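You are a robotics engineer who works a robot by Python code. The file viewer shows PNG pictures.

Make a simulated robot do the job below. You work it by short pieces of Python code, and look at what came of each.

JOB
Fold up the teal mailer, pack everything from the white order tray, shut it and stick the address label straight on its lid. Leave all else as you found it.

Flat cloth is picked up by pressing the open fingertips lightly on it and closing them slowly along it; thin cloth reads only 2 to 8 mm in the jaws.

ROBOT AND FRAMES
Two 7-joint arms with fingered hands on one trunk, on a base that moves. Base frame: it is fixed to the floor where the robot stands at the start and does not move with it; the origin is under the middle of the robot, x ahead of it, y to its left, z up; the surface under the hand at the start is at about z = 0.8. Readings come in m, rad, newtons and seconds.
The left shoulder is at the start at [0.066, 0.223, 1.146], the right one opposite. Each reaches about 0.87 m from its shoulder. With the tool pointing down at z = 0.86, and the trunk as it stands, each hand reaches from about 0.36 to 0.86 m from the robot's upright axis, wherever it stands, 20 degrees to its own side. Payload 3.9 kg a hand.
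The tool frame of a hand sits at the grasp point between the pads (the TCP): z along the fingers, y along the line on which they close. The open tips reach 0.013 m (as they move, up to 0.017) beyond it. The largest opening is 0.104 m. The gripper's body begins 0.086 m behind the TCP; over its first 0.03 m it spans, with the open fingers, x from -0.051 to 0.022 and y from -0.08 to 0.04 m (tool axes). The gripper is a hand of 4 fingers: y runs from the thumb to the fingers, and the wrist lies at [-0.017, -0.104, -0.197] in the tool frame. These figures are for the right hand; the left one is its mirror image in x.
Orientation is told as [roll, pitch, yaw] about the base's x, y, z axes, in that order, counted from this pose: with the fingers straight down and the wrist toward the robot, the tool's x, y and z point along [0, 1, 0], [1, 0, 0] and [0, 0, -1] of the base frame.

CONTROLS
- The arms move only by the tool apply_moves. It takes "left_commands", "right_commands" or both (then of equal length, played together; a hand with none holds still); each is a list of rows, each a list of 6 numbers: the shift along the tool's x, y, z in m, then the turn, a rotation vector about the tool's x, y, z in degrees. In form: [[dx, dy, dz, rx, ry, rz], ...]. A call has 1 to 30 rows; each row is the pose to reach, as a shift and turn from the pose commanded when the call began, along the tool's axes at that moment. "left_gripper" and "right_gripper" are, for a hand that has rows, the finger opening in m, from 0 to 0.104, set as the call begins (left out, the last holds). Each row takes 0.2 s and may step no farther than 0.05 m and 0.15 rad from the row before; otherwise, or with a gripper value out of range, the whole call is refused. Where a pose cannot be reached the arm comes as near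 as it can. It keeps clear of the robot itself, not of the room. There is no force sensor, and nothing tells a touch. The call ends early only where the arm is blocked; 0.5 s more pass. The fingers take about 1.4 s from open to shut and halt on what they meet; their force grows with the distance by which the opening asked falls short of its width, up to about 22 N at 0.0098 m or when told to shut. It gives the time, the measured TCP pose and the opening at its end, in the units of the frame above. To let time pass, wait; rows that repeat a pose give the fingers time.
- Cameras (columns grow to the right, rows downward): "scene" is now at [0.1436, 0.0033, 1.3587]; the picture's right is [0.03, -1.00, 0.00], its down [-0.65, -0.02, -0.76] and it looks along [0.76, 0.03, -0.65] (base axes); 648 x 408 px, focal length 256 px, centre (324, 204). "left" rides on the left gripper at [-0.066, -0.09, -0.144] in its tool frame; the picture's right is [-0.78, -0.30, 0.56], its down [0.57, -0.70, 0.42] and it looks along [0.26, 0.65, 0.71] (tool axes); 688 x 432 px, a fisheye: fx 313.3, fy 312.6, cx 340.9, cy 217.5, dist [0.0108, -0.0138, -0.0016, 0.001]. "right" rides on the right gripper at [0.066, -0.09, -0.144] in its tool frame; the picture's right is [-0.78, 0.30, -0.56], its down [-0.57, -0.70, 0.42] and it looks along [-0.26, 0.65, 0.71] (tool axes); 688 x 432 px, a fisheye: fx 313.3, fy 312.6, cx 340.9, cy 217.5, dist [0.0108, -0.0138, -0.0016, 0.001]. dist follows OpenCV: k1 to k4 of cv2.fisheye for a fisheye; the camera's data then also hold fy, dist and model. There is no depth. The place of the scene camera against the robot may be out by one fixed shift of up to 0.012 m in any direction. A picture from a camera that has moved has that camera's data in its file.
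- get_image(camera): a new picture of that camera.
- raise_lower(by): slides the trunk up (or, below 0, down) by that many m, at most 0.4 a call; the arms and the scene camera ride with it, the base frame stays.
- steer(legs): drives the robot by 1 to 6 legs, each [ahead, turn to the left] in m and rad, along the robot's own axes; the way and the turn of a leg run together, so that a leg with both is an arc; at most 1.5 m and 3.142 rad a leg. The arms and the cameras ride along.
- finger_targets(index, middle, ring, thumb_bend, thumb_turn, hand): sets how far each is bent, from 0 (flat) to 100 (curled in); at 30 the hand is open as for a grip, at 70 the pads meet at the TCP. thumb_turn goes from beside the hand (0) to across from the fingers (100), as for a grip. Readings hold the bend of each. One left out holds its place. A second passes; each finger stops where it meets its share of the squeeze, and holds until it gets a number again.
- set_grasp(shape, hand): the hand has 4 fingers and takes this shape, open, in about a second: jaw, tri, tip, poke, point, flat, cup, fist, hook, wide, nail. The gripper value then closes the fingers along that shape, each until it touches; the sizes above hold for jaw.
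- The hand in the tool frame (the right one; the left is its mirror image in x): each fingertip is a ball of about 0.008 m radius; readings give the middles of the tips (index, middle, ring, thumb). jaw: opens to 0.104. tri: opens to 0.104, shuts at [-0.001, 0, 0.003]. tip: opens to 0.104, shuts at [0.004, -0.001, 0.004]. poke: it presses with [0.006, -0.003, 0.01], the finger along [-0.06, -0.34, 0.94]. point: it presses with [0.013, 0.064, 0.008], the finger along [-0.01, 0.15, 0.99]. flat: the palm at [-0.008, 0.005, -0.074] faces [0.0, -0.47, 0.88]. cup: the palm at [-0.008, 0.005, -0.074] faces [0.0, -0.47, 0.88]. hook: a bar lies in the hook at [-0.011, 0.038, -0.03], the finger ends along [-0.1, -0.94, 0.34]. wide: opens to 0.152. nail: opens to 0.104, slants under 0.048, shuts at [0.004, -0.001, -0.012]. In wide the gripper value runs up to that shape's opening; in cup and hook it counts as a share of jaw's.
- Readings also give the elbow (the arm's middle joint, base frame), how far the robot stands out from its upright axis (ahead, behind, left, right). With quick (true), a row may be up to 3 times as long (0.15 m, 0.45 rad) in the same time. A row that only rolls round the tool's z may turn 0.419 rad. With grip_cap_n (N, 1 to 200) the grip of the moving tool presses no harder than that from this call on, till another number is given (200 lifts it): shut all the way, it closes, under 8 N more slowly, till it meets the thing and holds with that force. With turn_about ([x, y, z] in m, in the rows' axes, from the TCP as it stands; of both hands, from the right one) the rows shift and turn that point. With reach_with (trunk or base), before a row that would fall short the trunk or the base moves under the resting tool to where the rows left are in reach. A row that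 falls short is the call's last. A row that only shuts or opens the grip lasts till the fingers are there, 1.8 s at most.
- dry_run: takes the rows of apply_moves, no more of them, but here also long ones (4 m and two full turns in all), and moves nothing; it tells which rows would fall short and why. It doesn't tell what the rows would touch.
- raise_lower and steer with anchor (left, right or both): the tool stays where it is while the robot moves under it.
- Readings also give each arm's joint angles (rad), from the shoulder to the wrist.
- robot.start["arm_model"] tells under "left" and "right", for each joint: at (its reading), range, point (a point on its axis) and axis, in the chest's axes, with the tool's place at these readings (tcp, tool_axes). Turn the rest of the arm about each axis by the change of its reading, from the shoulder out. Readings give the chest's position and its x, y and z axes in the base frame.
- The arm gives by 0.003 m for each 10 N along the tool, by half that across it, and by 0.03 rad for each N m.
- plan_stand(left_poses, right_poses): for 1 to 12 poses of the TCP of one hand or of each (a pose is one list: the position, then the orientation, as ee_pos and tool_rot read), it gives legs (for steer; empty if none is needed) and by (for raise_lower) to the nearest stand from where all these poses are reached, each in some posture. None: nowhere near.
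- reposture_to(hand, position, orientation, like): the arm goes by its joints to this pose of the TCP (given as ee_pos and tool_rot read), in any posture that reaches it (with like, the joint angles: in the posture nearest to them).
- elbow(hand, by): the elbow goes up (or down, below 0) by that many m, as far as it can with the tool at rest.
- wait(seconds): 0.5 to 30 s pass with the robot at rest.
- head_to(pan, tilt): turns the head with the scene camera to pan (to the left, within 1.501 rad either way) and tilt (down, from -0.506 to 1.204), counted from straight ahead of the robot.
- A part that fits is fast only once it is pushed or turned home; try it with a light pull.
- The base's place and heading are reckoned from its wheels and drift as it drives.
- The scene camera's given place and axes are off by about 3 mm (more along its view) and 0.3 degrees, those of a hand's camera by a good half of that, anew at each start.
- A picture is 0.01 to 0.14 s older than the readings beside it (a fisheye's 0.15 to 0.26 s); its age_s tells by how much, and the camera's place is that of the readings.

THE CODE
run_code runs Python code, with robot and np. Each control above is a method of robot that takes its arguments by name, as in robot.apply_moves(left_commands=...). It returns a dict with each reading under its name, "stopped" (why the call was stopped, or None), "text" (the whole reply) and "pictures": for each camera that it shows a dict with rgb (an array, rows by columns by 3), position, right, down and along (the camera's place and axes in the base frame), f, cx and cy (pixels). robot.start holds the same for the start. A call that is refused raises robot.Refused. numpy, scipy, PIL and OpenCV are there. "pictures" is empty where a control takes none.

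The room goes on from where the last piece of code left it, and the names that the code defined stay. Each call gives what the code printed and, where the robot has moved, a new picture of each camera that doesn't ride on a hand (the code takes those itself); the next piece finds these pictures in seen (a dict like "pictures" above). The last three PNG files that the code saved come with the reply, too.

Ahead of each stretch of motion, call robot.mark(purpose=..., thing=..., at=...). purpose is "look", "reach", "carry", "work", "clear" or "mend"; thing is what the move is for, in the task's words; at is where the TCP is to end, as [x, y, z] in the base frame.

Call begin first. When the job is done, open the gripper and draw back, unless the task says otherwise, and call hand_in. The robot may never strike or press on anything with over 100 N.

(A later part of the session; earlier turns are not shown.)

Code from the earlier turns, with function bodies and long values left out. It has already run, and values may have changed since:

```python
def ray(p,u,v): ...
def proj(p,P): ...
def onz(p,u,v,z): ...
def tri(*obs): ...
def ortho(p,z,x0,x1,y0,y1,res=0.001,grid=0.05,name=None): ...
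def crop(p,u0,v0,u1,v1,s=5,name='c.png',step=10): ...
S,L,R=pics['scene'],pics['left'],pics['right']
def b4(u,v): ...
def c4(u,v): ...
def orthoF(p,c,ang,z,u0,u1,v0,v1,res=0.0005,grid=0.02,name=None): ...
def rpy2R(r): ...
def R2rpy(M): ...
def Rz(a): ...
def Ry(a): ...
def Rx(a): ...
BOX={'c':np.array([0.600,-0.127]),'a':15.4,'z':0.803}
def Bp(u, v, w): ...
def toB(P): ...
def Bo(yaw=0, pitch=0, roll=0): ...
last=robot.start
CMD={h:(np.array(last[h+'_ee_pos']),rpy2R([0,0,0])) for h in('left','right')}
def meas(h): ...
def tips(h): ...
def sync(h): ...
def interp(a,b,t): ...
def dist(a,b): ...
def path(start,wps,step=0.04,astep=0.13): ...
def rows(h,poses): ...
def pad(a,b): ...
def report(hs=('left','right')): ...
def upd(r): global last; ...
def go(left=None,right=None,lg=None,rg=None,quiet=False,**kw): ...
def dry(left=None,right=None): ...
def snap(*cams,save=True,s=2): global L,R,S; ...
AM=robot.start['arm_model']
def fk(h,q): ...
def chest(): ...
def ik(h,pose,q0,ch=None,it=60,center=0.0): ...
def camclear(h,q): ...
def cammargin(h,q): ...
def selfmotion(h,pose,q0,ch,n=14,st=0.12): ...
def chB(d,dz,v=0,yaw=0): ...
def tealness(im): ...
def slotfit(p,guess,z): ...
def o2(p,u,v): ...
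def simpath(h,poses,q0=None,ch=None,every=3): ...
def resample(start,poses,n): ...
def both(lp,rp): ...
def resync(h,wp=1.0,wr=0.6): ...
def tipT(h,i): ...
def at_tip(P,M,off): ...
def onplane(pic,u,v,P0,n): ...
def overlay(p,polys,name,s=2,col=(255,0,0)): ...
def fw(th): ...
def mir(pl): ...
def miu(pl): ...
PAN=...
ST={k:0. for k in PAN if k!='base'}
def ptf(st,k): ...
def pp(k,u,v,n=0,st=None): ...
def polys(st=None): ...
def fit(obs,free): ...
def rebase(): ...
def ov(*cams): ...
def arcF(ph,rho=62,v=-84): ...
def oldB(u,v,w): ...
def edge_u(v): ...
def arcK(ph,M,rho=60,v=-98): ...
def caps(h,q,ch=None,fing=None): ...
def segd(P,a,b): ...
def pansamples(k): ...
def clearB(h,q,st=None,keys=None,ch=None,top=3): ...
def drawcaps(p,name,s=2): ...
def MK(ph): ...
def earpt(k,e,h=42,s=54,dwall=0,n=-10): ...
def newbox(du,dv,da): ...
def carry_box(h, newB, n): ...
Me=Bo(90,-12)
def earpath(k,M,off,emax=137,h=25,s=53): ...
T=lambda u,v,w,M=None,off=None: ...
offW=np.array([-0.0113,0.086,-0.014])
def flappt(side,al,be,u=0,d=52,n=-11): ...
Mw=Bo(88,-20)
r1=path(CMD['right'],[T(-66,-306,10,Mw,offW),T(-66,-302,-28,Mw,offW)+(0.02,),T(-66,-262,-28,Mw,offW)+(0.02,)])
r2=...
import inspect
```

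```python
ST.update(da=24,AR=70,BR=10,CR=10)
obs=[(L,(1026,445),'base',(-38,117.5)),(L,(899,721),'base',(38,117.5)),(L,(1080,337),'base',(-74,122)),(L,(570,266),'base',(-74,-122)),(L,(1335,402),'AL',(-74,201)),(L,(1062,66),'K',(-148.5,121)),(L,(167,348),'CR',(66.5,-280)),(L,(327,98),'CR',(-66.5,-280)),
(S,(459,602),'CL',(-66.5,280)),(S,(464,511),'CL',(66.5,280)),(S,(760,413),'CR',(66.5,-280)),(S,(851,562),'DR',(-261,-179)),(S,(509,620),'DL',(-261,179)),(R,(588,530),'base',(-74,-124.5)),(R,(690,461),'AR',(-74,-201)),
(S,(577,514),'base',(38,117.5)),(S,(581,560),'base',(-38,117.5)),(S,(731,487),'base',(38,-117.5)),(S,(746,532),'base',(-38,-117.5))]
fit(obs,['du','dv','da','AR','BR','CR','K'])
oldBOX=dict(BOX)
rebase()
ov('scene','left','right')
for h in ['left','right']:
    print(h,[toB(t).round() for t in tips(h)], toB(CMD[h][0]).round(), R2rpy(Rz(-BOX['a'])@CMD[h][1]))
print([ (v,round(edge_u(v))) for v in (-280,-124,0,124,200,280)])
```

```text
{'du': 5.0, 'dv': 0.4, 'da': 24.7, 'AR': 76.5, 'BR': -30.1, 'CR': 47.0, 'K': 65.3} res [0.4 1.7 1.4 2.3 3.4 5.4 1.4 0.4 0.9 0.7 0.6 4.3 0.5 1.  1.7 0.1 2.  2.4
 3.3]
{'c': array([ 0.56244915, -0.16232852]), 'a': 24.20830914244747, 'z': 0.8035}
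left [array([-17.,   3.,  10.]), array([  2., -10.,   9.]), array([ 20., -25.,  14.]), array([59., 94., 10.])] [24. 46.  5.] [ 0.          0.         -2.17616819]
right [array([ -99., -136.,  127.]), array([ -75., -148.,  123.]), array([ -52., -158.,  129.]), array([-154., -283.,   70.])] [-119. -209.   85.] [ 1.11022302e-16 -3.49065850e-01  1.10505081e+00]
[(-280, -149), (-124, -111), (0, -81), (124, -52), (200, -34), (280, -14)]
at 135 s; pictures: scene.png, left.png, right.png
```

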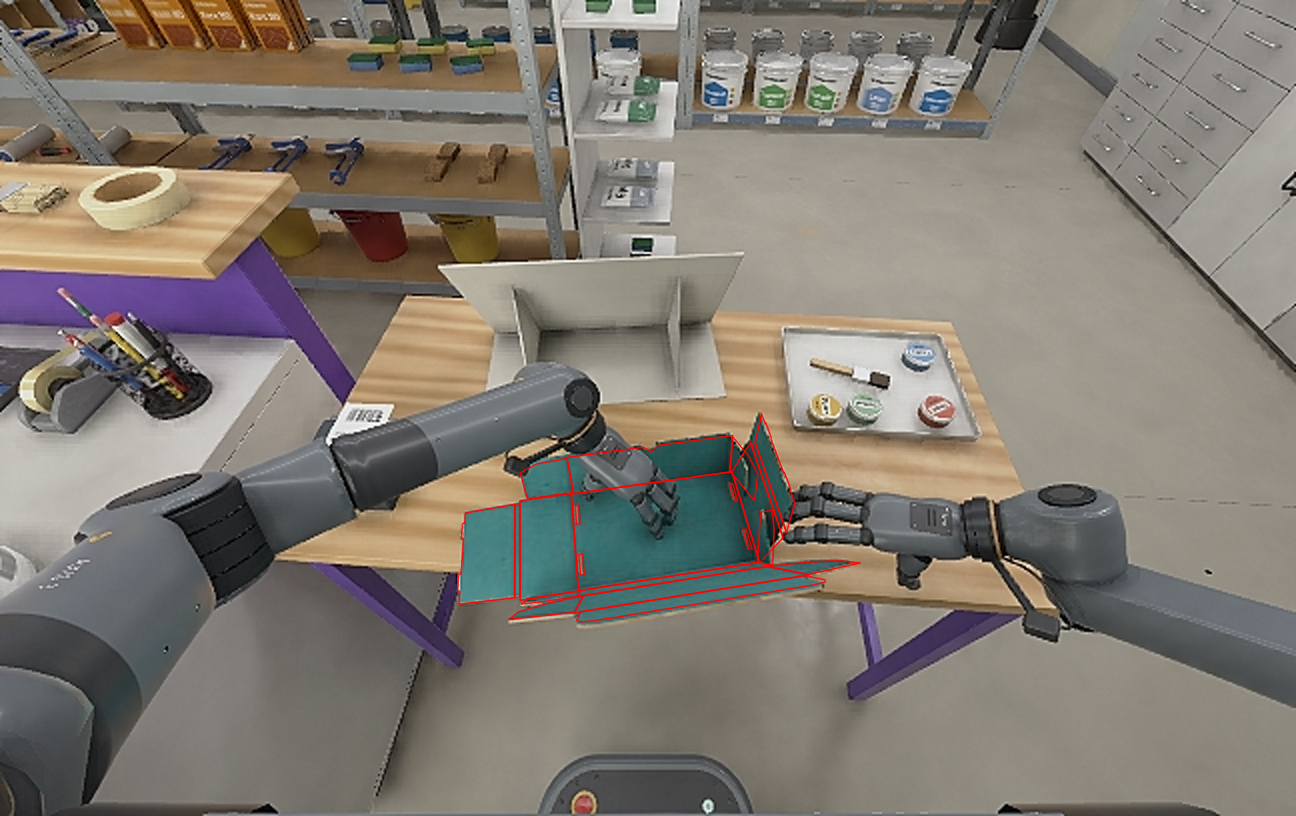

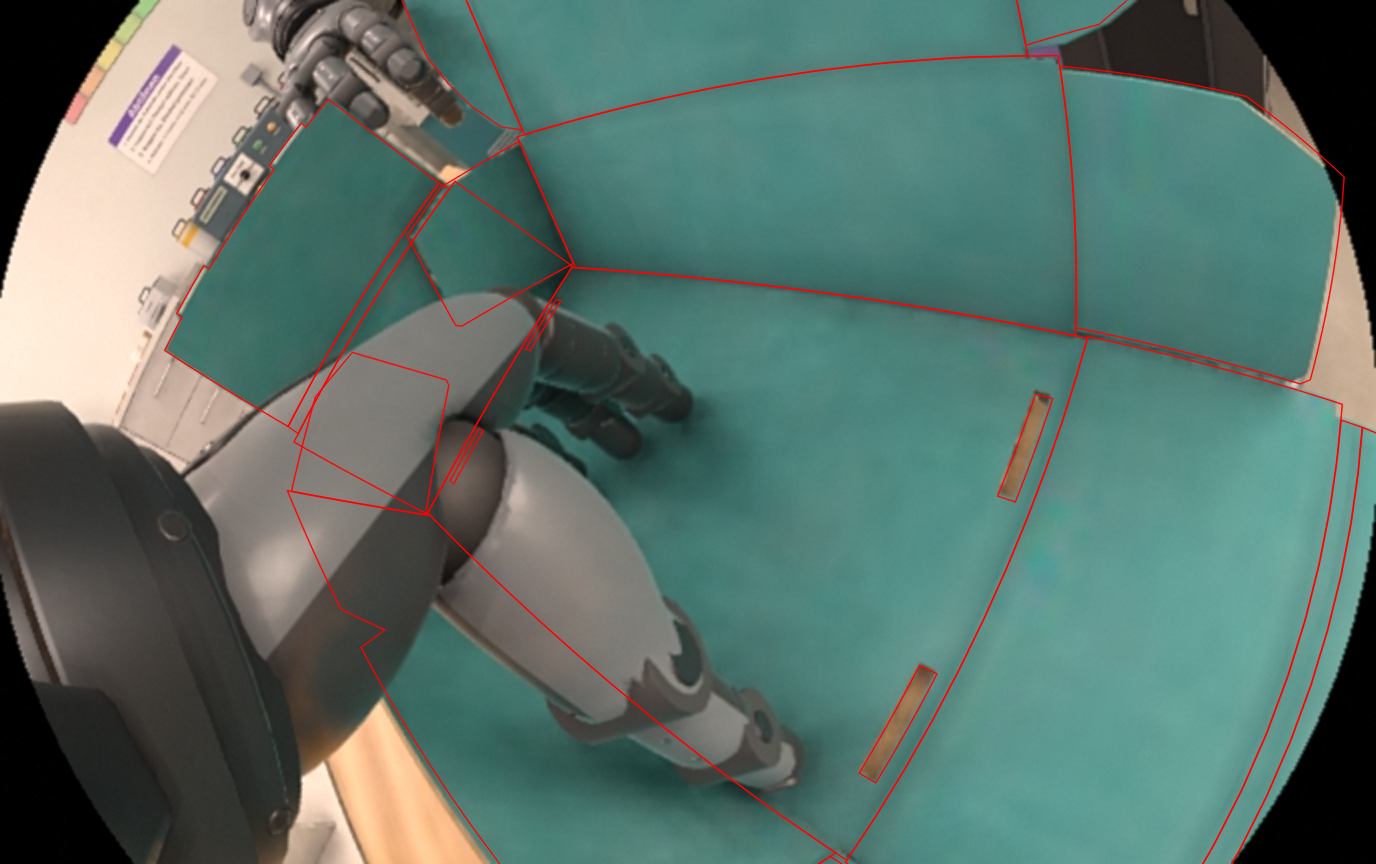

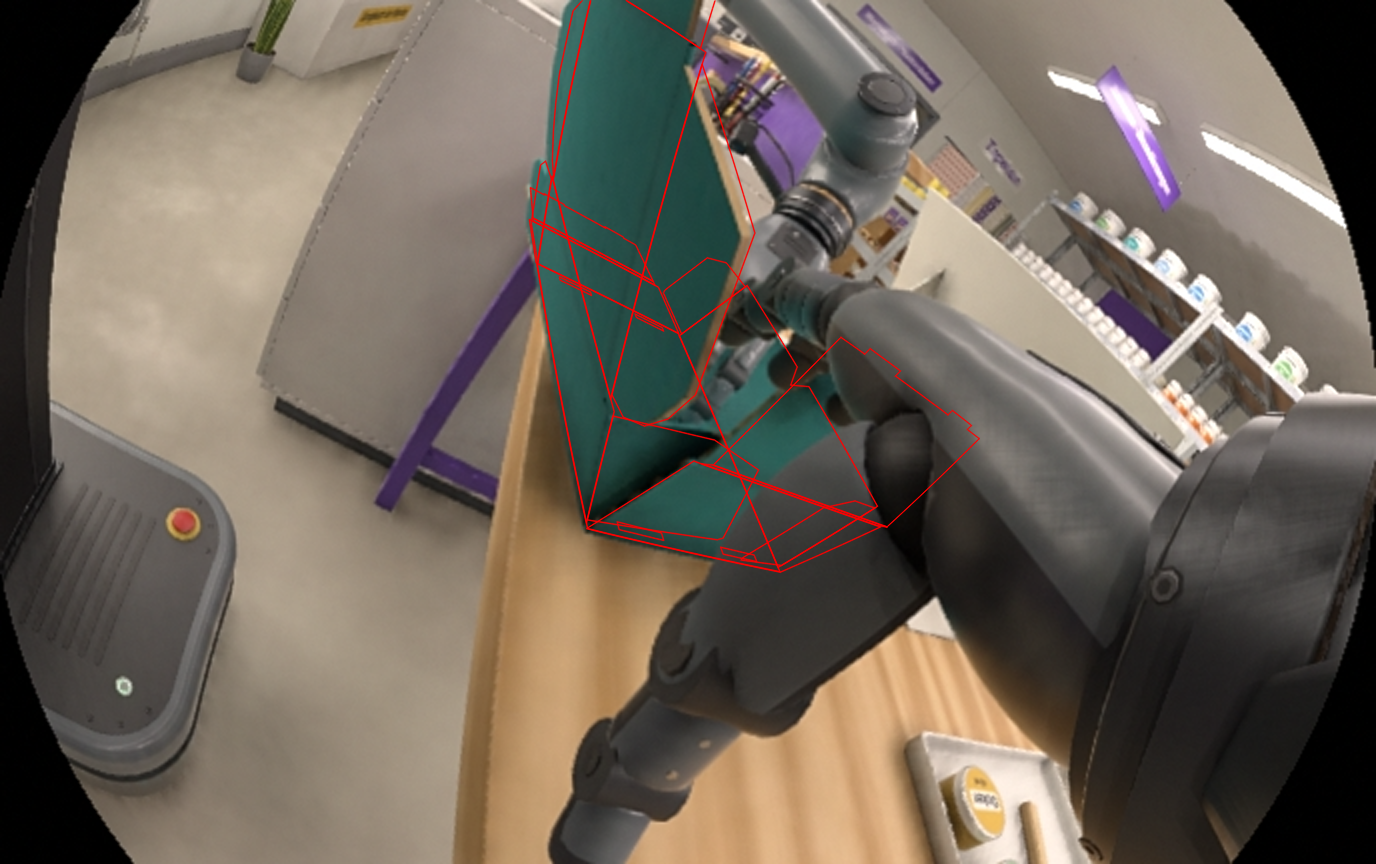

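```python
ST.update(AR=76,BR=9,CR=8)
offR=tipT('right',2); print('ring off',offR,[tipT('right',i).round(4) for i in range(4)])
offR=np.array(offR)
def SW(u,s,w,side=-1): return Bp(u,side*(124.5-s),w)
def pol(r,ph): return (-r*np.cos(np.radians(ph)),r*np.sin(np.radians(ph)))
wps=[]
for u,ph,yaw in [(-52,66,78),(-50,55,92),(-40,46,101),(-15,43,102),(12,45,100),(24,55,94),(25,67,90),(25,79,90)]:
    wps.append(at_tip(SW(u,*pol(133,ph)),Bo(yaw,-20),offR))
pr=path(CMD['right'],wps); print(len(pr))
print(simpath('right',pr))
for P,M in wps: print(toB(P+M@np.array(tipT('right',3))).round(), (P+M@np.array(tipT('right',3))).round(3), toB(P+M@np.array(tipT('right',0))).round())
```

```text
ring off [-0.0362  0.0841 -0.0167] [array([ 0.0155,  0.0824, -0.0149]), array([-0.0111,  0.0816, -0.0114]), array([-0.0362,  0.0841, -0.0167]), array([ 0.0002, -0.0834, -0.014 ])]
11
r 0 [ 0.09  1.44 -0.89  1.71 -0.45  0.81  1.03] err 0.0000 elbowB [-430. -426.  428.] lim 0.80 cam 15
r 2 [ 0.32  1.3  -1.    1.4  -0.59  1.16  0.98] err 0.0000 elbowB [-383. -419.  402.] lim 0.85 cam -4
r 3 [ 0.43  1.22 -1.05  1.22 -0.65  1.32  0.92] err 0.0000 elbowB [-356. -410.  389.] lim 0.69 cam -12
r 4 [ 0.51  1.14 -1.09  1.07 -0.69  1.43  0.87] err 0.0000 elbowB [-332. -400.  378.] lim 0.58 cam -17
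r 5 [ 0.59  1.06 -1.14  0.9  -0.73  1.54  0.8 ] err 0.0000 elbowB [-306. -386.  368.] lim 0.47 cam -21
r 6 [ 0.68  0.93 -1.18  0.68 -0.74  1.63  0.75] err 0.0001 elbowB [-273. -364.  357.] lim 0.38 cam -24
r 7 [ 0.73  0.86 -1.19  0.56 -0.72  1.64  0.76] err 0.0000 elbowB [-253. -348.  353.] lim 0.36 cam -25
r 8 [ 0.65  0.97 -1.12  0.82 -0.7   1.49  0.92] err 0.0000 elbowB [-281. -372.  363.] lim 0.52 cam -20
r 9 [ 0.58  1.06 -1.06  1.05 -0.68  1.34  1.03] err 0.0001 elbowB [-306. -388.  371.] lim 0.67 cam -11
r 10 [ 0.58  1.08 -1.06  1.16 -0.7   1.28  1.09] err 0.0000 elbowB [-309. -390.  374.] lim 0.73 cam -7
[ 0.57661368  1.07890231 -1.0567554   1.15799846 -0.69807849  1.2768683
  1.09302769]
[-120. -324.   62.] [ 0.586 -0.507  0.865] [-103. -169.  119.]
[ -81. -358.   49.] [ 0.636 -0.522  0.853] [-102. -204.  107.]
[ -46. -377.   36.] [ 0.675 -0.525  0.839] [ -91. -228.   93.]
[ -18. -382.   31.] [ 0.703 -0.519  0.834] [ -65. -233.   88.]
[   3. -379.   34.] [ 0.721 -0.507  0.838] [ -39. -228.   92.]
[  -1. -359.   49.] [ 0.709 -0.491  0.853] [ -28. -205.  107.]
[ -11. -333.   63.] [ 0.689 -0.471  0.866] [ -27. -177.  120.]
[ -11. -306.   71.] [ 0.678 -0.446  0.874] [ -27. -151.  128.]
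at 135 s; pictures: none, as the robot has not moved
```

```python
def null_step(h,q,pose,dz,ch=None):
    # move elbow up by dz along the self-motion
    q=np.array(q,float); z0=ik(h,pose,q,ch)[2][2]
    for _ in range(200):
        p,M,pts,axs=fk(h,q); J=np.r_[np.cross(axs,p-pts).T,0.3*axs.T]
        n=np.linalg.svd(J)[2][-1]
        z=ik(h,pose,q,ch)[2][2]
        if abs(z-z0)>=abs(dz): break
        qa,e,el=ik(h,pose,q+0.02*n,ch); qb,e2,el2=ik(h,pose,q-0.02*n,ch)
        qn,zn=(qa,el[2]) if (el[2]-el2[2])*dz>0 else (qb,el2[2])
        if (zn-z)*dz<=1e-5: break
        q=qn
    return q
def pinchpose(f,t,u=-6,yaw=90,side=-1):
    # finger ball centre f=(s,w), thumb ball centre t=(s,w)
    f=np.array(f,float); t=np.array(t,float); d=f-t; gap=np.linalg.norm(d)-16; pit=-np.degrees(np.arctan2(d[1],d[0]))
    M=Bo(-side*yaw,pit); mid=(f+t)/2
    return (SW(u,*mid,side)-M@np.array([0,0,0.003]),M),gap/1000,pit
PP=[((43,118),(-44,67)),((56,95),(-16,58)),((57,63),(-11,45)),((42,37),(-11,37)),((18,28),(-11,28))]
for f,t in PP: print(pinchpose(f,t)[1:])
def chest_at(dx=0,dh=0,dz=0):
    cp,cM=chest(); hd=np.arctan2(cM[1,0],cM[0,0])
    return cp+np.array([dx*np.cos(hd+dh/2),dx*np.sin(hd+dh/2),dz]),Rz(np.degrees(dh))@cM
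def trial(h,poses,q,ch=None):
    out=[]
    rg=np.array(AM[h]['range'])
    for ps in poses:
        q,e,el=ik(h,ps,q,ch); out.append((cammargin(h,q),e,np.min(np.minimum(q-rg[:,0],rg[:,1]-q)),q[3]))
    return np.array(out),q
wps=[at_tip(SW(u,*pol(138,ph)),Bo(yaw,-24),offR) for u,ph,yaw in [(-52,68,80),(-48,60,90),(-15,58,91),(15,60,90),(25,68,88),(25,79,88)]]
allp=path(CMD['right'],wps+[pinchpose(f,t,yaw=88)[0] for f,t in PP])
q0=np.array(last['right_joint angles'])
for name,ch in [('now',None),('up.08',chest_at(dz=0.08)),('down.08',chest_at(dz=-0.08)),('turn.3',chest_at(dh=0.3)),('turn-.3',chest_at(dh=-0.3)),('fwd.07',chest_at(dx=0.07))]:
    for de in (-0.06,0,0.05,0.1):
        q=ik('right',CMD['right'],q0,ch)[0]
        if de: q=null_step('right',q,CMD['right'],de,ch)
        o,qq=trial('right',allp,q,ch); print(name,de,'cam',o[:,0].round().astype(int)[::2],'err %.3f lim %.2f q4min %.2f'%(o[:,1].max(),o[:,2].min(),o[:,3].min()))
```

```text
(np.float64(0.08484641788382967), np.float64(-30.379126011368342))
(np.float64(0.06495060222135472), np.float64(-27.19812794850912))
(np.float64(0.054342021580275894), np.float64(-14.826479970355665))
(np.float64(0.037), np.float64(-0.0))
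(np.float64(0.013), np.float64(-0.0))
now -0.06 cam [ 13  -3 -17 -22 -12  -6   2  14  30] err 0.000 lim 0.49 q4min 0.91
now 0 cam [ 16  -1 -12 -16  -8  -3   4  17  33] err 0.000 lim 0.59 q4min 0.96
now 0.05 cam [ 11   4  -7 -12  -7  -2   6  18  36] err 0.000 lim 0.67 q4min 1.04
now 0.1 cam [ 1  1  1 -1  2  4  3  5  9] err 0.000 lim 0.02 q4min 1.17
up.08 -0.06 cam [  7  -9 -20 -23 -17 -13  -7   6  22] err 0.000 lim 0.42 q4min 0.48
up.08 0 cam [ 13  -3 -14 -19 -12  -8  -3   9  27] err 0.000 lim 0.51 q4min 0.55
up.08 0.05 cam [  7   4  -4 -13  -6  -3   3  14  30] err 0.000 lim 0.60 q4min 0.66
up.08 0.1 cam [ 1  1  1 -3  2  2  2  3  6] err 0.000 lim 0.11 q4min 0.80
down.08 -0.06 cam [ 17   2 -14 -19  -7   1  10  22  35] err 0.000 lim 0.51 q4min 1.16
down.08 0 cam [ 17   2 -11 -15  -5   2  11  23  37] err 0.000 lim 0.58 q4min 1.19
down.08 0.05 cam [ 14   4  -7 -11  -5   0   8  20  36] err 0.000 lim 0.42 q4min 1.31
down.08 0.1 cam [ 8  5 -1 -5 -1  3  7 12 20] err 0.000 lim 0.00 q4min 1.37
turn.3 -0.06 cam [ 12  -2 -12 -15  -7  -3   4  17  35] err 0.000 lim 0.31 q4min 1.15
turn.3 0 cam [  5   4  -6 -13  -7  -3   5  19  38] err 0.000 lim 0.32 q4min 1.19
turn.3 0.05 cam [  1   5  -5 -12  -7  -3   6  19  38] err 0.000 lim 0.44 q4min 1.20
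turn.3 0.1 cam [  1   5  -4 -12  -7  -2   6  19  39] err 0.000 lim 0.54 q4min 1.21
turn-.3 -0.06 cam [ 13  -8 -25 -29 -21 -15  -7   5  19] err 0.000 lim 0.35 q4min 0.41
turn-.3 0 cam [ 14  -2 -17 -25 -15 -10  -2  10  25] err 0.000 lim 0.42 q4min 0.46
turn-.3 0.05 cam [ 16  -2 -13 -21 -12  -7  -1   9  24] err 0.000 lim 0.49 q4min 0.54
turn-.3 0.1 cam [ 11   3  -8 -17 -11  -6   1  11  24] err 0.000 lim 0.30 q4min 0.65
fwd.07 -0.06 cam [ 13  -1 -12 -15  -6   0   8  21  38] err 0.000 lim 0.60 q4min 1.24
fwd.07 0 cam [ 16   3  -9 -11  -3   2   9  22  42] err 0.000 lim 0.58 q4min 1.29
fwd.07 0.05 cam [ 3  6  1 -3  2  6 12 24 40] err 0.000 lim 0.47 q4min 1.39
fwd.07 0.1 cam [1 1 1 1 2 2 1 2 6] err 0.000 lim 0.00 q4min 1.47
at 135 s; pictures: none, as the robot has not moved
```

```python
def Mroll(yaw,pit,lean): return Rz(BOX['a'])@Ry(lean)@Rz(-BOX['a'])@Bo(yaw,pit)
def pinchpose(f,t,u=-6,yaw=90,side=-1,lean=0):
    f=np.array(f,float); t=np.array(t,float); d=f-t; gap=np.linalg.norm(d)-16; pit=-np.degrees(np.arctan2(d[1],d[0]))
    M=Mroll(-side*yaw,pit,lean); mid=(f+t)/2
    return (SW(u,*mid,side)-M@np.array([0,0,0.003]),M),gap/1000,pit
for yaw,lean in [(80,0),(80,-8),(76,-8),(80,-14),(84,-14)]:
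    wps=[at_tip(SW(u,*pol(135,ph)),Mroll(y,-20,l),offR) for u,ph,y,l in [(-46,73,yaw-3,lean/2),(-20,73,yaw,lean),(25,76,yaw,lean)]]
    ps=[pinchpose(f,t,u=-12,yaw=y,lean=l)[0] for (f,t),y,l in zip(PP,[yaw,yaw+3,87,90,90],[lean,lean*.7,lean*.3,0,0])]
    allp=path(CMD['right'],wps+ps)
    o,qq=trial('right',allp,q0); print(yaw,lean,'cam',o[:,0].round().astype(int),'err %.3f lim %.2f'%(o[:,1].max(),o[:,2].min()))
    q=q0; cl=[]
    for p_ in allp:
        q=ik('right',p_,q)[0]; cl.append(clearB('right',q,keys=['DR','lid','T'],top=1)[0][0])
    print('   clear',cl)
```

```text
80 0 cam [17  7  4  4  4  5  7  7  9 14 18 22 27 31 29] err 0.000 lim 0.77
   clear [32, 46, 67, 82, 100, 95, 96, 81, 65, 62, 60, 59, 58, 58, 59]
80 -8 cam [16  8  4  3  2  4  5  7  9 13 18 22 27 31 29] err 0.000 lim 0.77
   clear [30, 43, 61, 76, 93, 87, 86, 75, 59, 57, 55, 56, 56, 58, 59]
76 -8 cam [18 13  9  8  7  9 10 11 14 15 16 18 22 27 31 29] err 0.000 lim 0.74
   clear [27, 37, 55, 70, 87, 83, 81, 66, 50, 51, 53, 55, 56, 56, 58, 59]
80 -14 cam [19 14  9  7  6  5  5  6  7  8 10 14 18 22 27 31 29] err 0.000 lim 0.73
   clear [25, 33, 42, 49, 57, 71, 88, 80, 78, 73, 56, 53, 52, 53, 55, 58, 59]
84 -14 cam [18 11  4  3  3  2  0  2  3  4  5 11 18 22 27 31 29] err 0.000 lim 0.75
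   clear [27, 37, 47, 55, 63, 77, 94, 85, 82, 80, 65, 58, 52, 53, 55, 58, 59]
at 135 s; pictures: none, as the robot has not moved
```

```python
wps=[at_tip(SW(u,*pol(135,ph)),Bo(y,-20),offR) for u,ph,y in [(-48,73,75),(-20,73,79),(22,76,79)]]
robot.mark(purpose='mend',thing='mailer side flap',at=wps[-1][0].round(3).tolist())
r=upd(robot.finger_targets(index=42,middle=40,hand='right'))
print(r['text'][:300]); report(['right'])
go(right=path(CMD['right'],wps,step=0.025))
snap('scene','left','right'); ov('scene','left')
```

```text
time: 136.4
left_ee_pos: [0.5678, -0.1115, 0.8146]
left_tool_rot: [0.008, -0.018, -1.746]
left_finger_gap: 0.0928
left_shape: jaw
left_bend: [32.0, 30.0, 30.0, 37.0, 98.0]
left_fingertips: [[-0.0121, 0.0581, 0.0031], [0.0104, 0.0594, 0.0027], [0.0344, 0.0603, -0.0005], [-0.0004, -0.0603, 0.0006]]
le
right tcpB [-117.4 -208.4   85.2] errB [1.5 0.2 0.2] aerr [0.  0.3 0.4] gap 0.1262 fingers bend [35.0, 19.0, 13.0, 0.0, 96.0]
   tipsB [[-104.8, -156.3, 103.1], [-74.6, -147.9, 116.7], [-52.0, -159.8, 128.7], [-154.6, -282.9, 69.8]] q [-0.047, 1.48, -0.819, 1.859, -0.384, 0.628, 1.021]
right tcpB [ -30.  -221.    87.7] errB [-2.5  1.2  1.2] aerr [0.3 0.  0.6] gap 0.1145 fingers bend [42.0, 23.0, 12.0, 0.0, 96.0]
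   tipsB [[-33.3, -177.0, 99.2], [-6.9, -157.3, 111.0], [19.8, -154.7, 132.3], [-45.1, -302.7, 71.9]] q [0.44, 1.21, -1.021, 1.377, -0.606, 1.056, 1.141]
at 139 s; pictures: scene, right.png, scene.png, left.png
```

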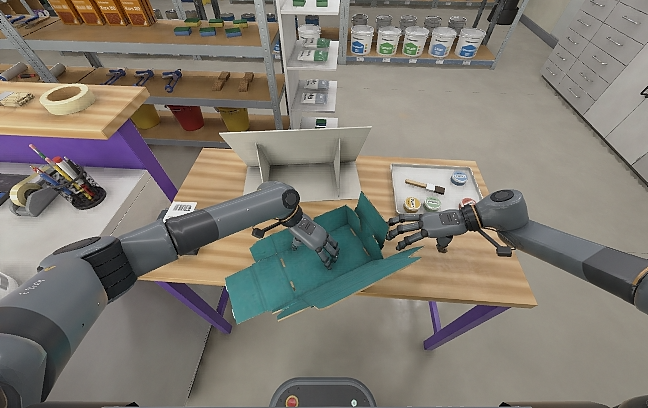

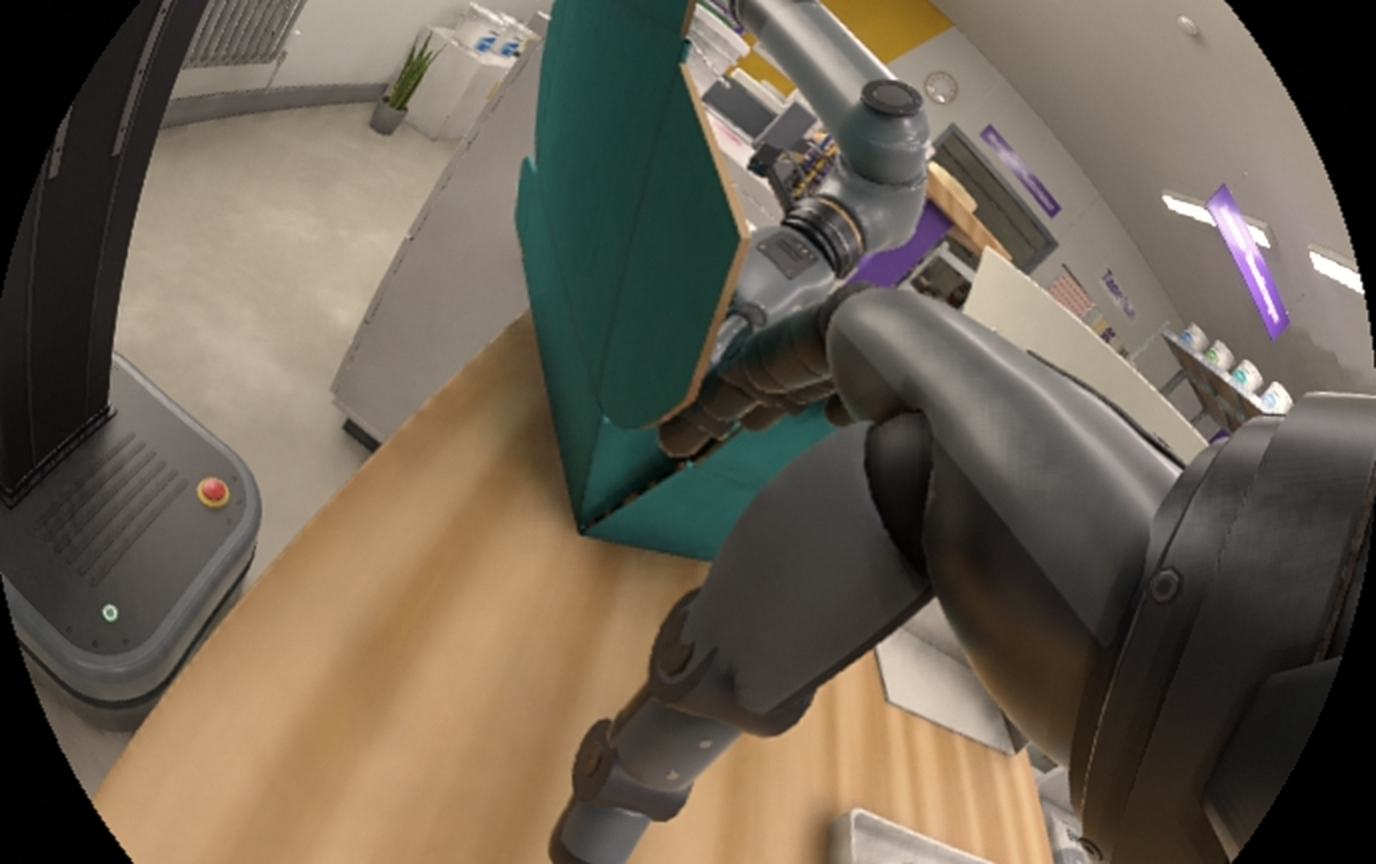

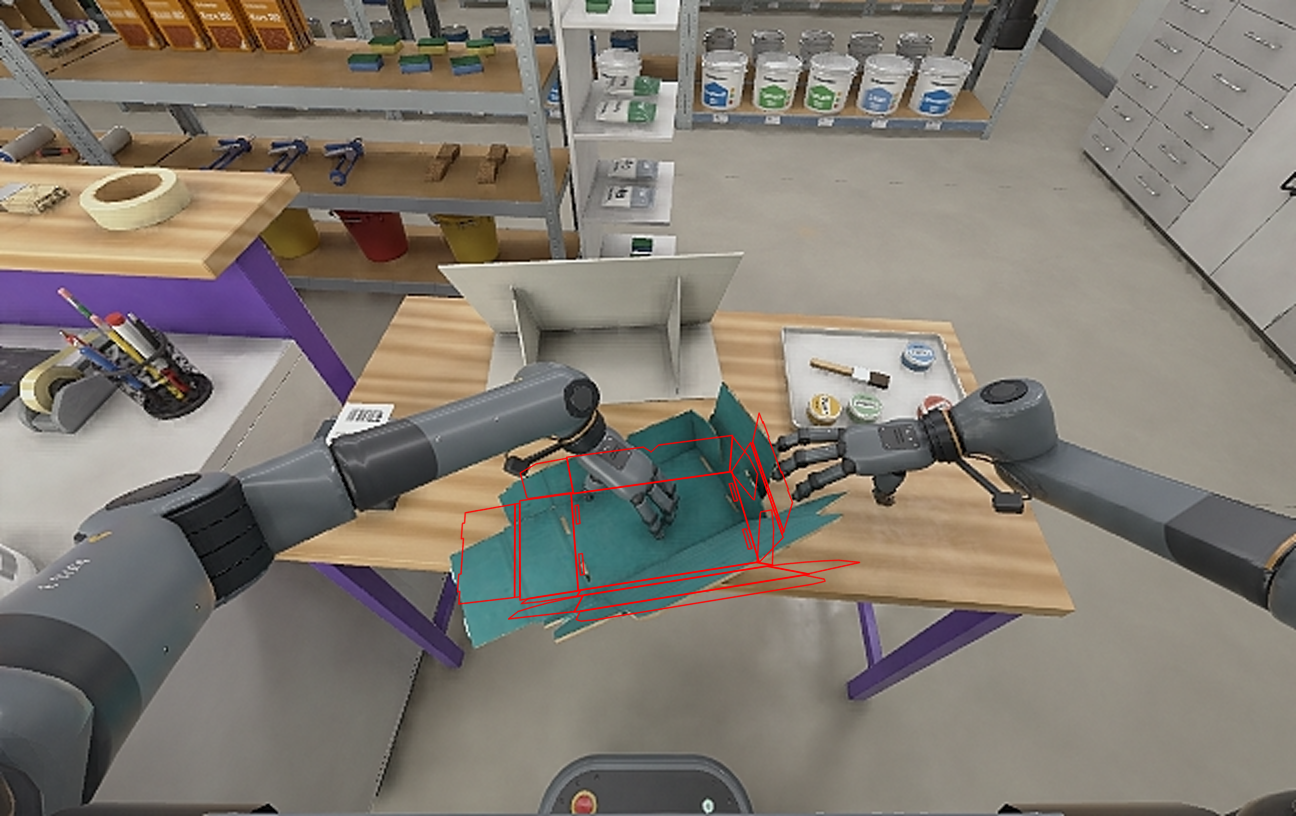

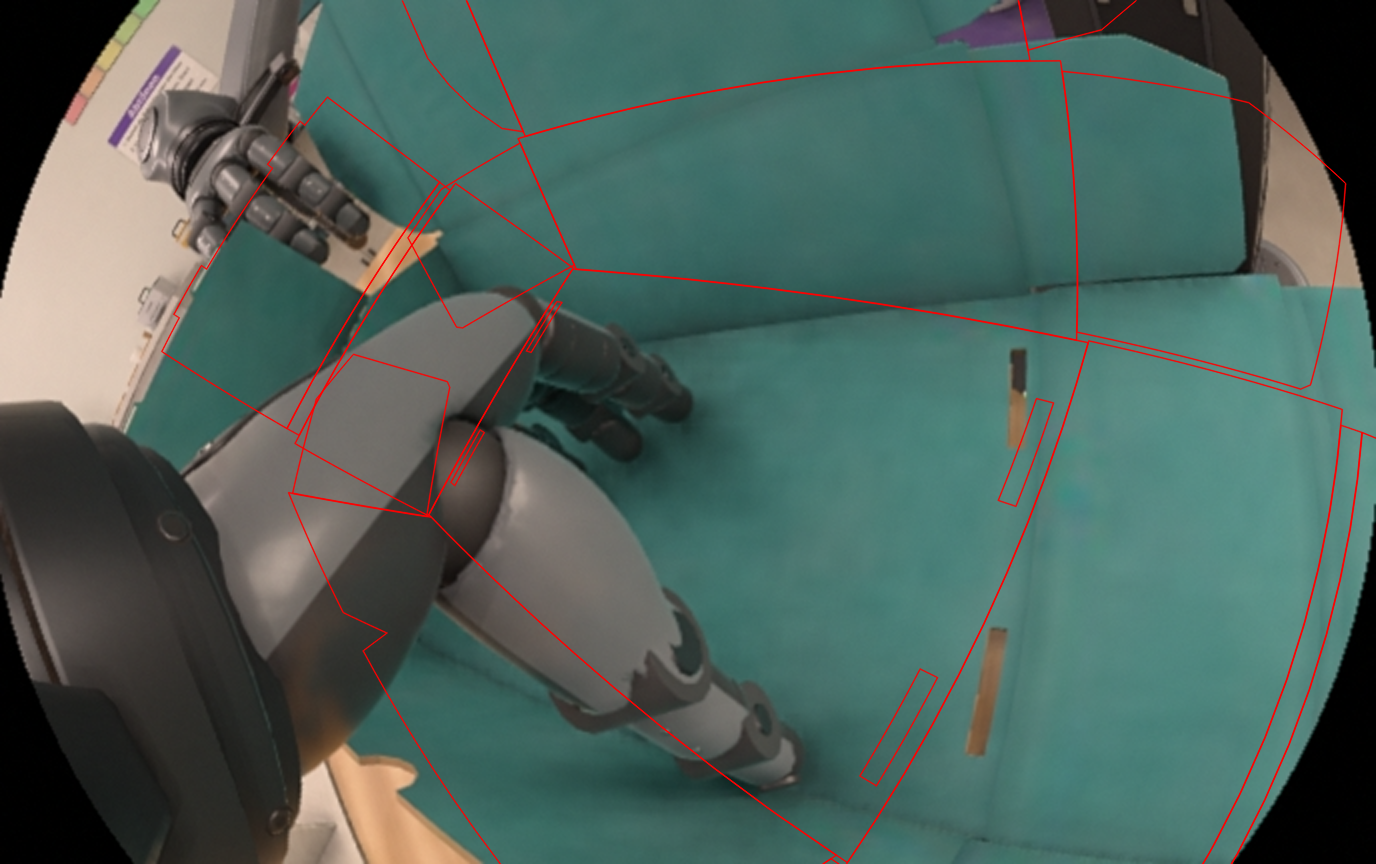

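```python
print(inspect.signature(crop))
crop(L,60,30,240,180,7,'a.png'); crop(S,350,180,450,270,10,'b.png'); crop(R,310,130,470,260,7,'c.png')
```

```text
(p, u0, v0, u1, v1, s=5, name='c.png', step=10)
at 139 s; pictures: a.png, b.png, c.png
```

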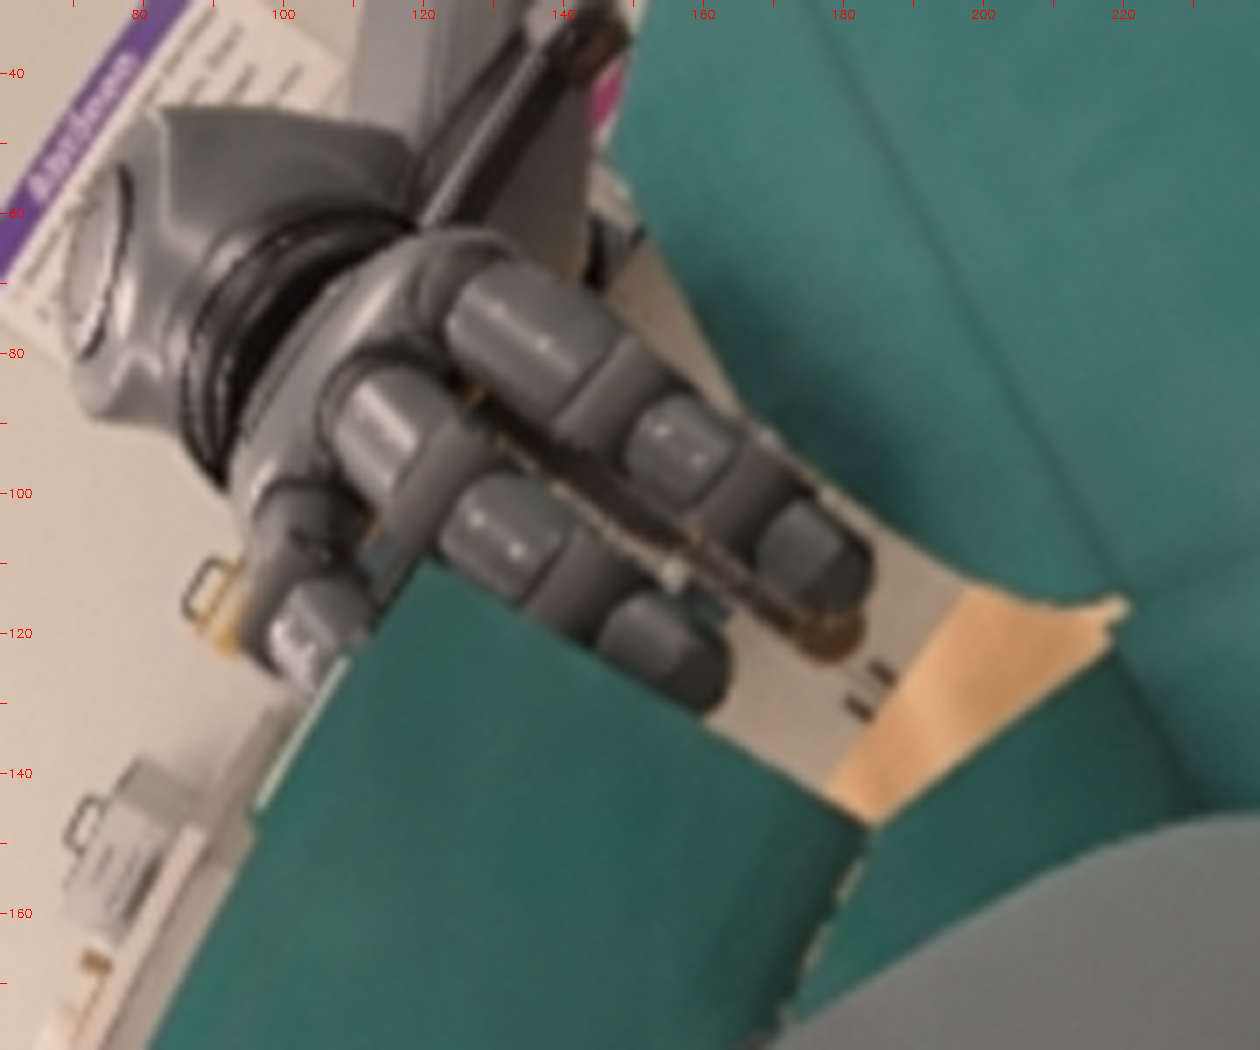

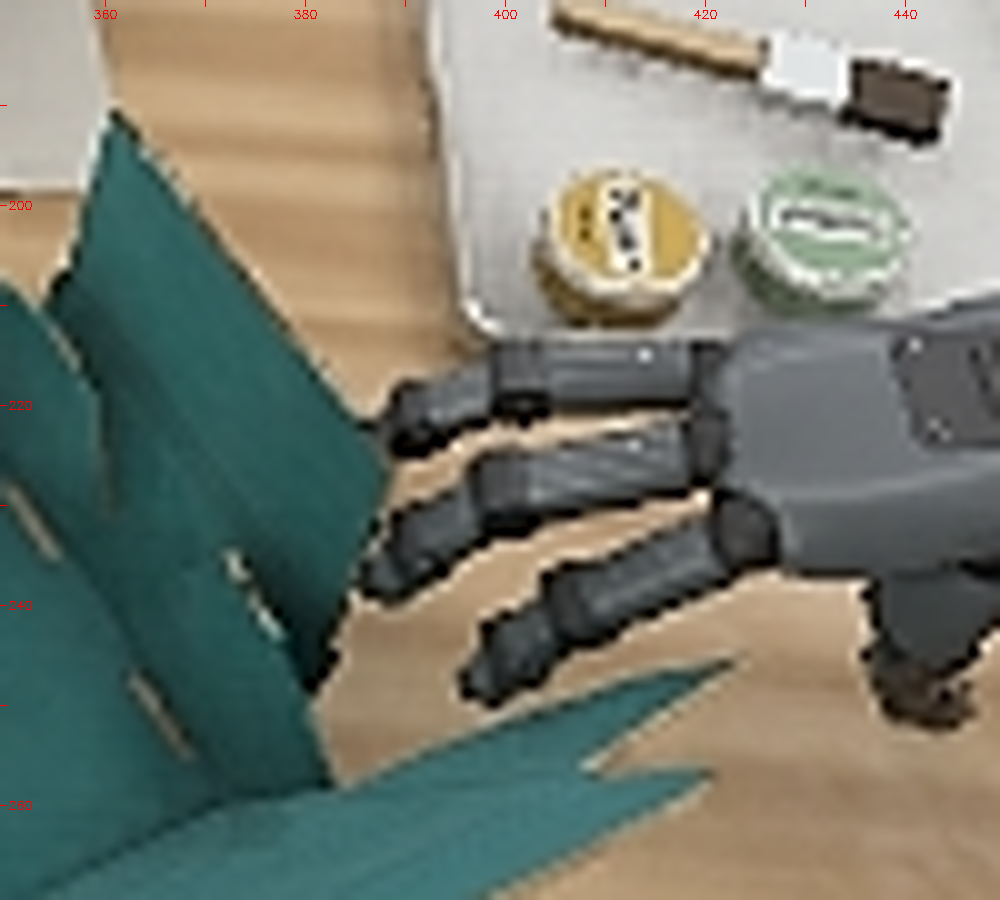

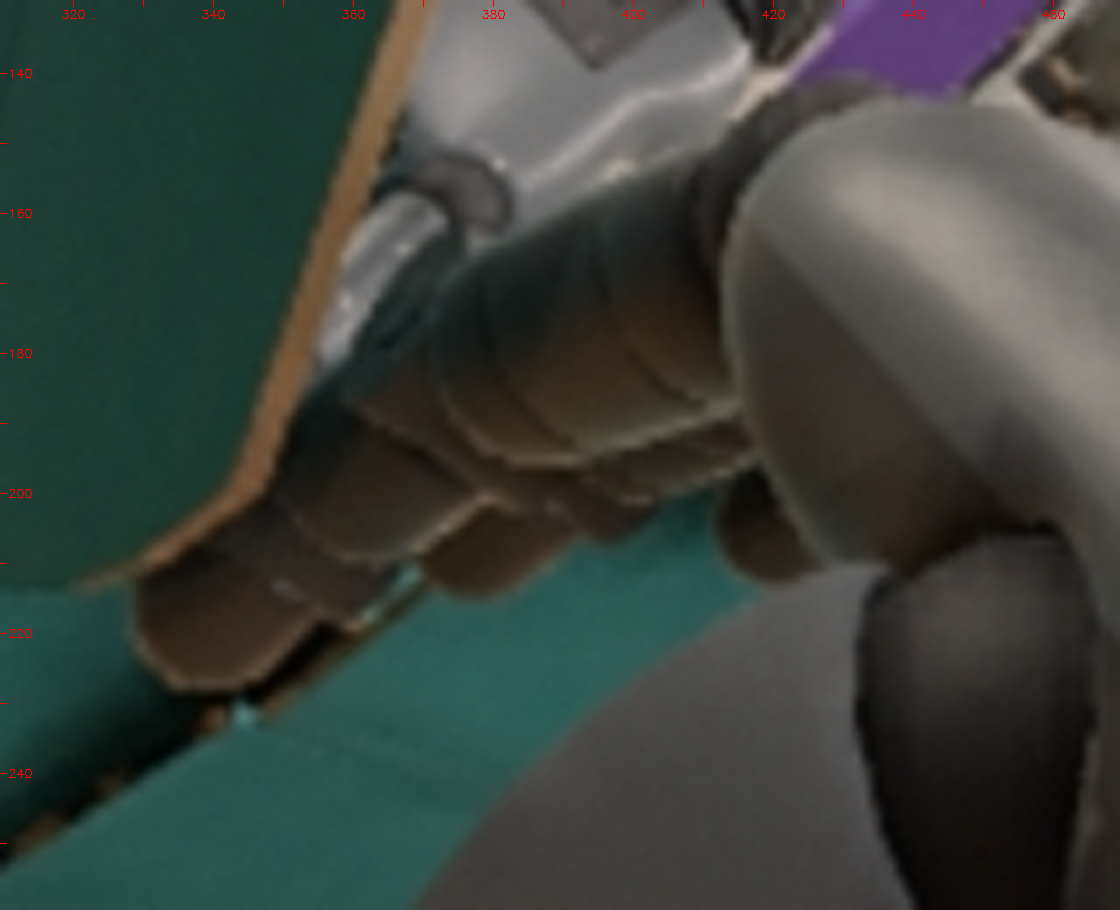

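```python
ST.update(da=16)
obs=[(L,(1017,398),'base',(-38,117.5)),(L,(987,692),'base',(38,117.5)),(L,(1032,291),'base',(-74,122)),(L,(1278,275),'AL',(-74,201)),(L,(243,221),'CR',(-66.5,-280)),(L,(1126,36),'KL',(-143,165)),(L,(1226,78),'KL',(-130,189.5)),
(S,(473,646),'CL',(-66.5,280)),(S,(451,555),'CL',(66.5,280)),(S,(723,383),'CR',(66.5,-280)),(R,(582,533),'base',(-74,-124.5)),(R,(690,464),'AR',(-74,-201)),
(S,(566,526),'base',(38,117.5)),(S,(706,464),'base',(38,-117.5)),(S,(732,503),'base',(-38,-117.5)),(S,(692,411),'F',(148,-121))]
fit(obs,['du','dv','da','AR','CR','K','F'])
rebase(); ov('scene','left')
report()
print([ (v,round(edge_u(v))) for v in (-280,-124,0,124,200,280)])
def com(st=None):
    st=st or ST; m=0; c=np.zeros(3)
    for k,(par,_,_,poly) in PAN.items():
        p=np.array(poly,float); x,y=p.T; cr=x*np.roll(y,-1)-np.roll(x,-1)*y; A=cr.sum()/2
        cx=((x+np.roll(x,-1))*cr).sum()/6/A; cy=((y+np.roll(y,-1))*cr).sum()/6/A
        m+=abs(A); c+=abs(A)*pp(k,cx,cy,0,st)
    return c/m
c=com({**ST,'AR':38}); print('com',c.round(),'edge',edge_u(c[1]))
print('Me',np.degrees(R2rpy(Me)))
print('shoulders',toB(chest()[0]+chest()[1]@np.array([0.066,0.223,0])).round(),toB(chest()[0]+chest()[1]@np.array([0.066,-0.223,0])).round())
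```

```text
{'du': 20.6, 'dv': 9.3, 'da': 17.6, 'AR': 75.5, 'CR': 7.4, 'K': 65.4, 'F': 71.8} res [0.8 0.5 1.  0.2 2.6 1.9 1.1 1.9 1.2 0.6 1.1 0.6 0.6 0.8 0.9 1.1]
{'c': array([ 0.57745572, -0.14543484]), 'a': 41.79695844316997, 'z': 0.8035}
left tcpB [15.6 31.2 10.9] errB [ 1.1 -2.4  5.4] aerr [-1.  -0.4  0.6] gap 0.0942 jaw bend [32.0, 31.0, 30.0, 35.0, 97.0]
   tipsB [[-37.5, 4.6, 8.6], [-23.3, -13.3, 8.4], [-10.4, -33.2, 12.7], [62.0, 69.0, 8.4]] q [0.756, 0.614, -1.1, 1.485, 1.611, -1.101, -1.283]
right tcpB [-117.8 -204.2   87.7] errB [-2.   1.9  1.2] aerr [0.3 0.  0.6] gap 0.1145 fingers bend [42.0, 23.0, 12.0, 0.0, 96.0]
   tipsB [[-107.7, -161.3, 99.2], [-76.6, -150.5, 111.0], [-50.4, -156.0, 132.3], [-156.9, -277.5, 71.9]] q [0.44, 1.21, -1.021, 1.377, -0.606, 1.056, 1.141]
[(-280, -282), (-124, -188), (0, -113), (124, -39), (200, 7), (280, 55)]
com [-45.   3.  64.] edge -111.35901318032845
Me [  0.         -12.          89.52305661]
shoulders [-268.  389.  488.] [-467.  -10.  488.]
at 139 s; pictures: scene.png, left.png
```

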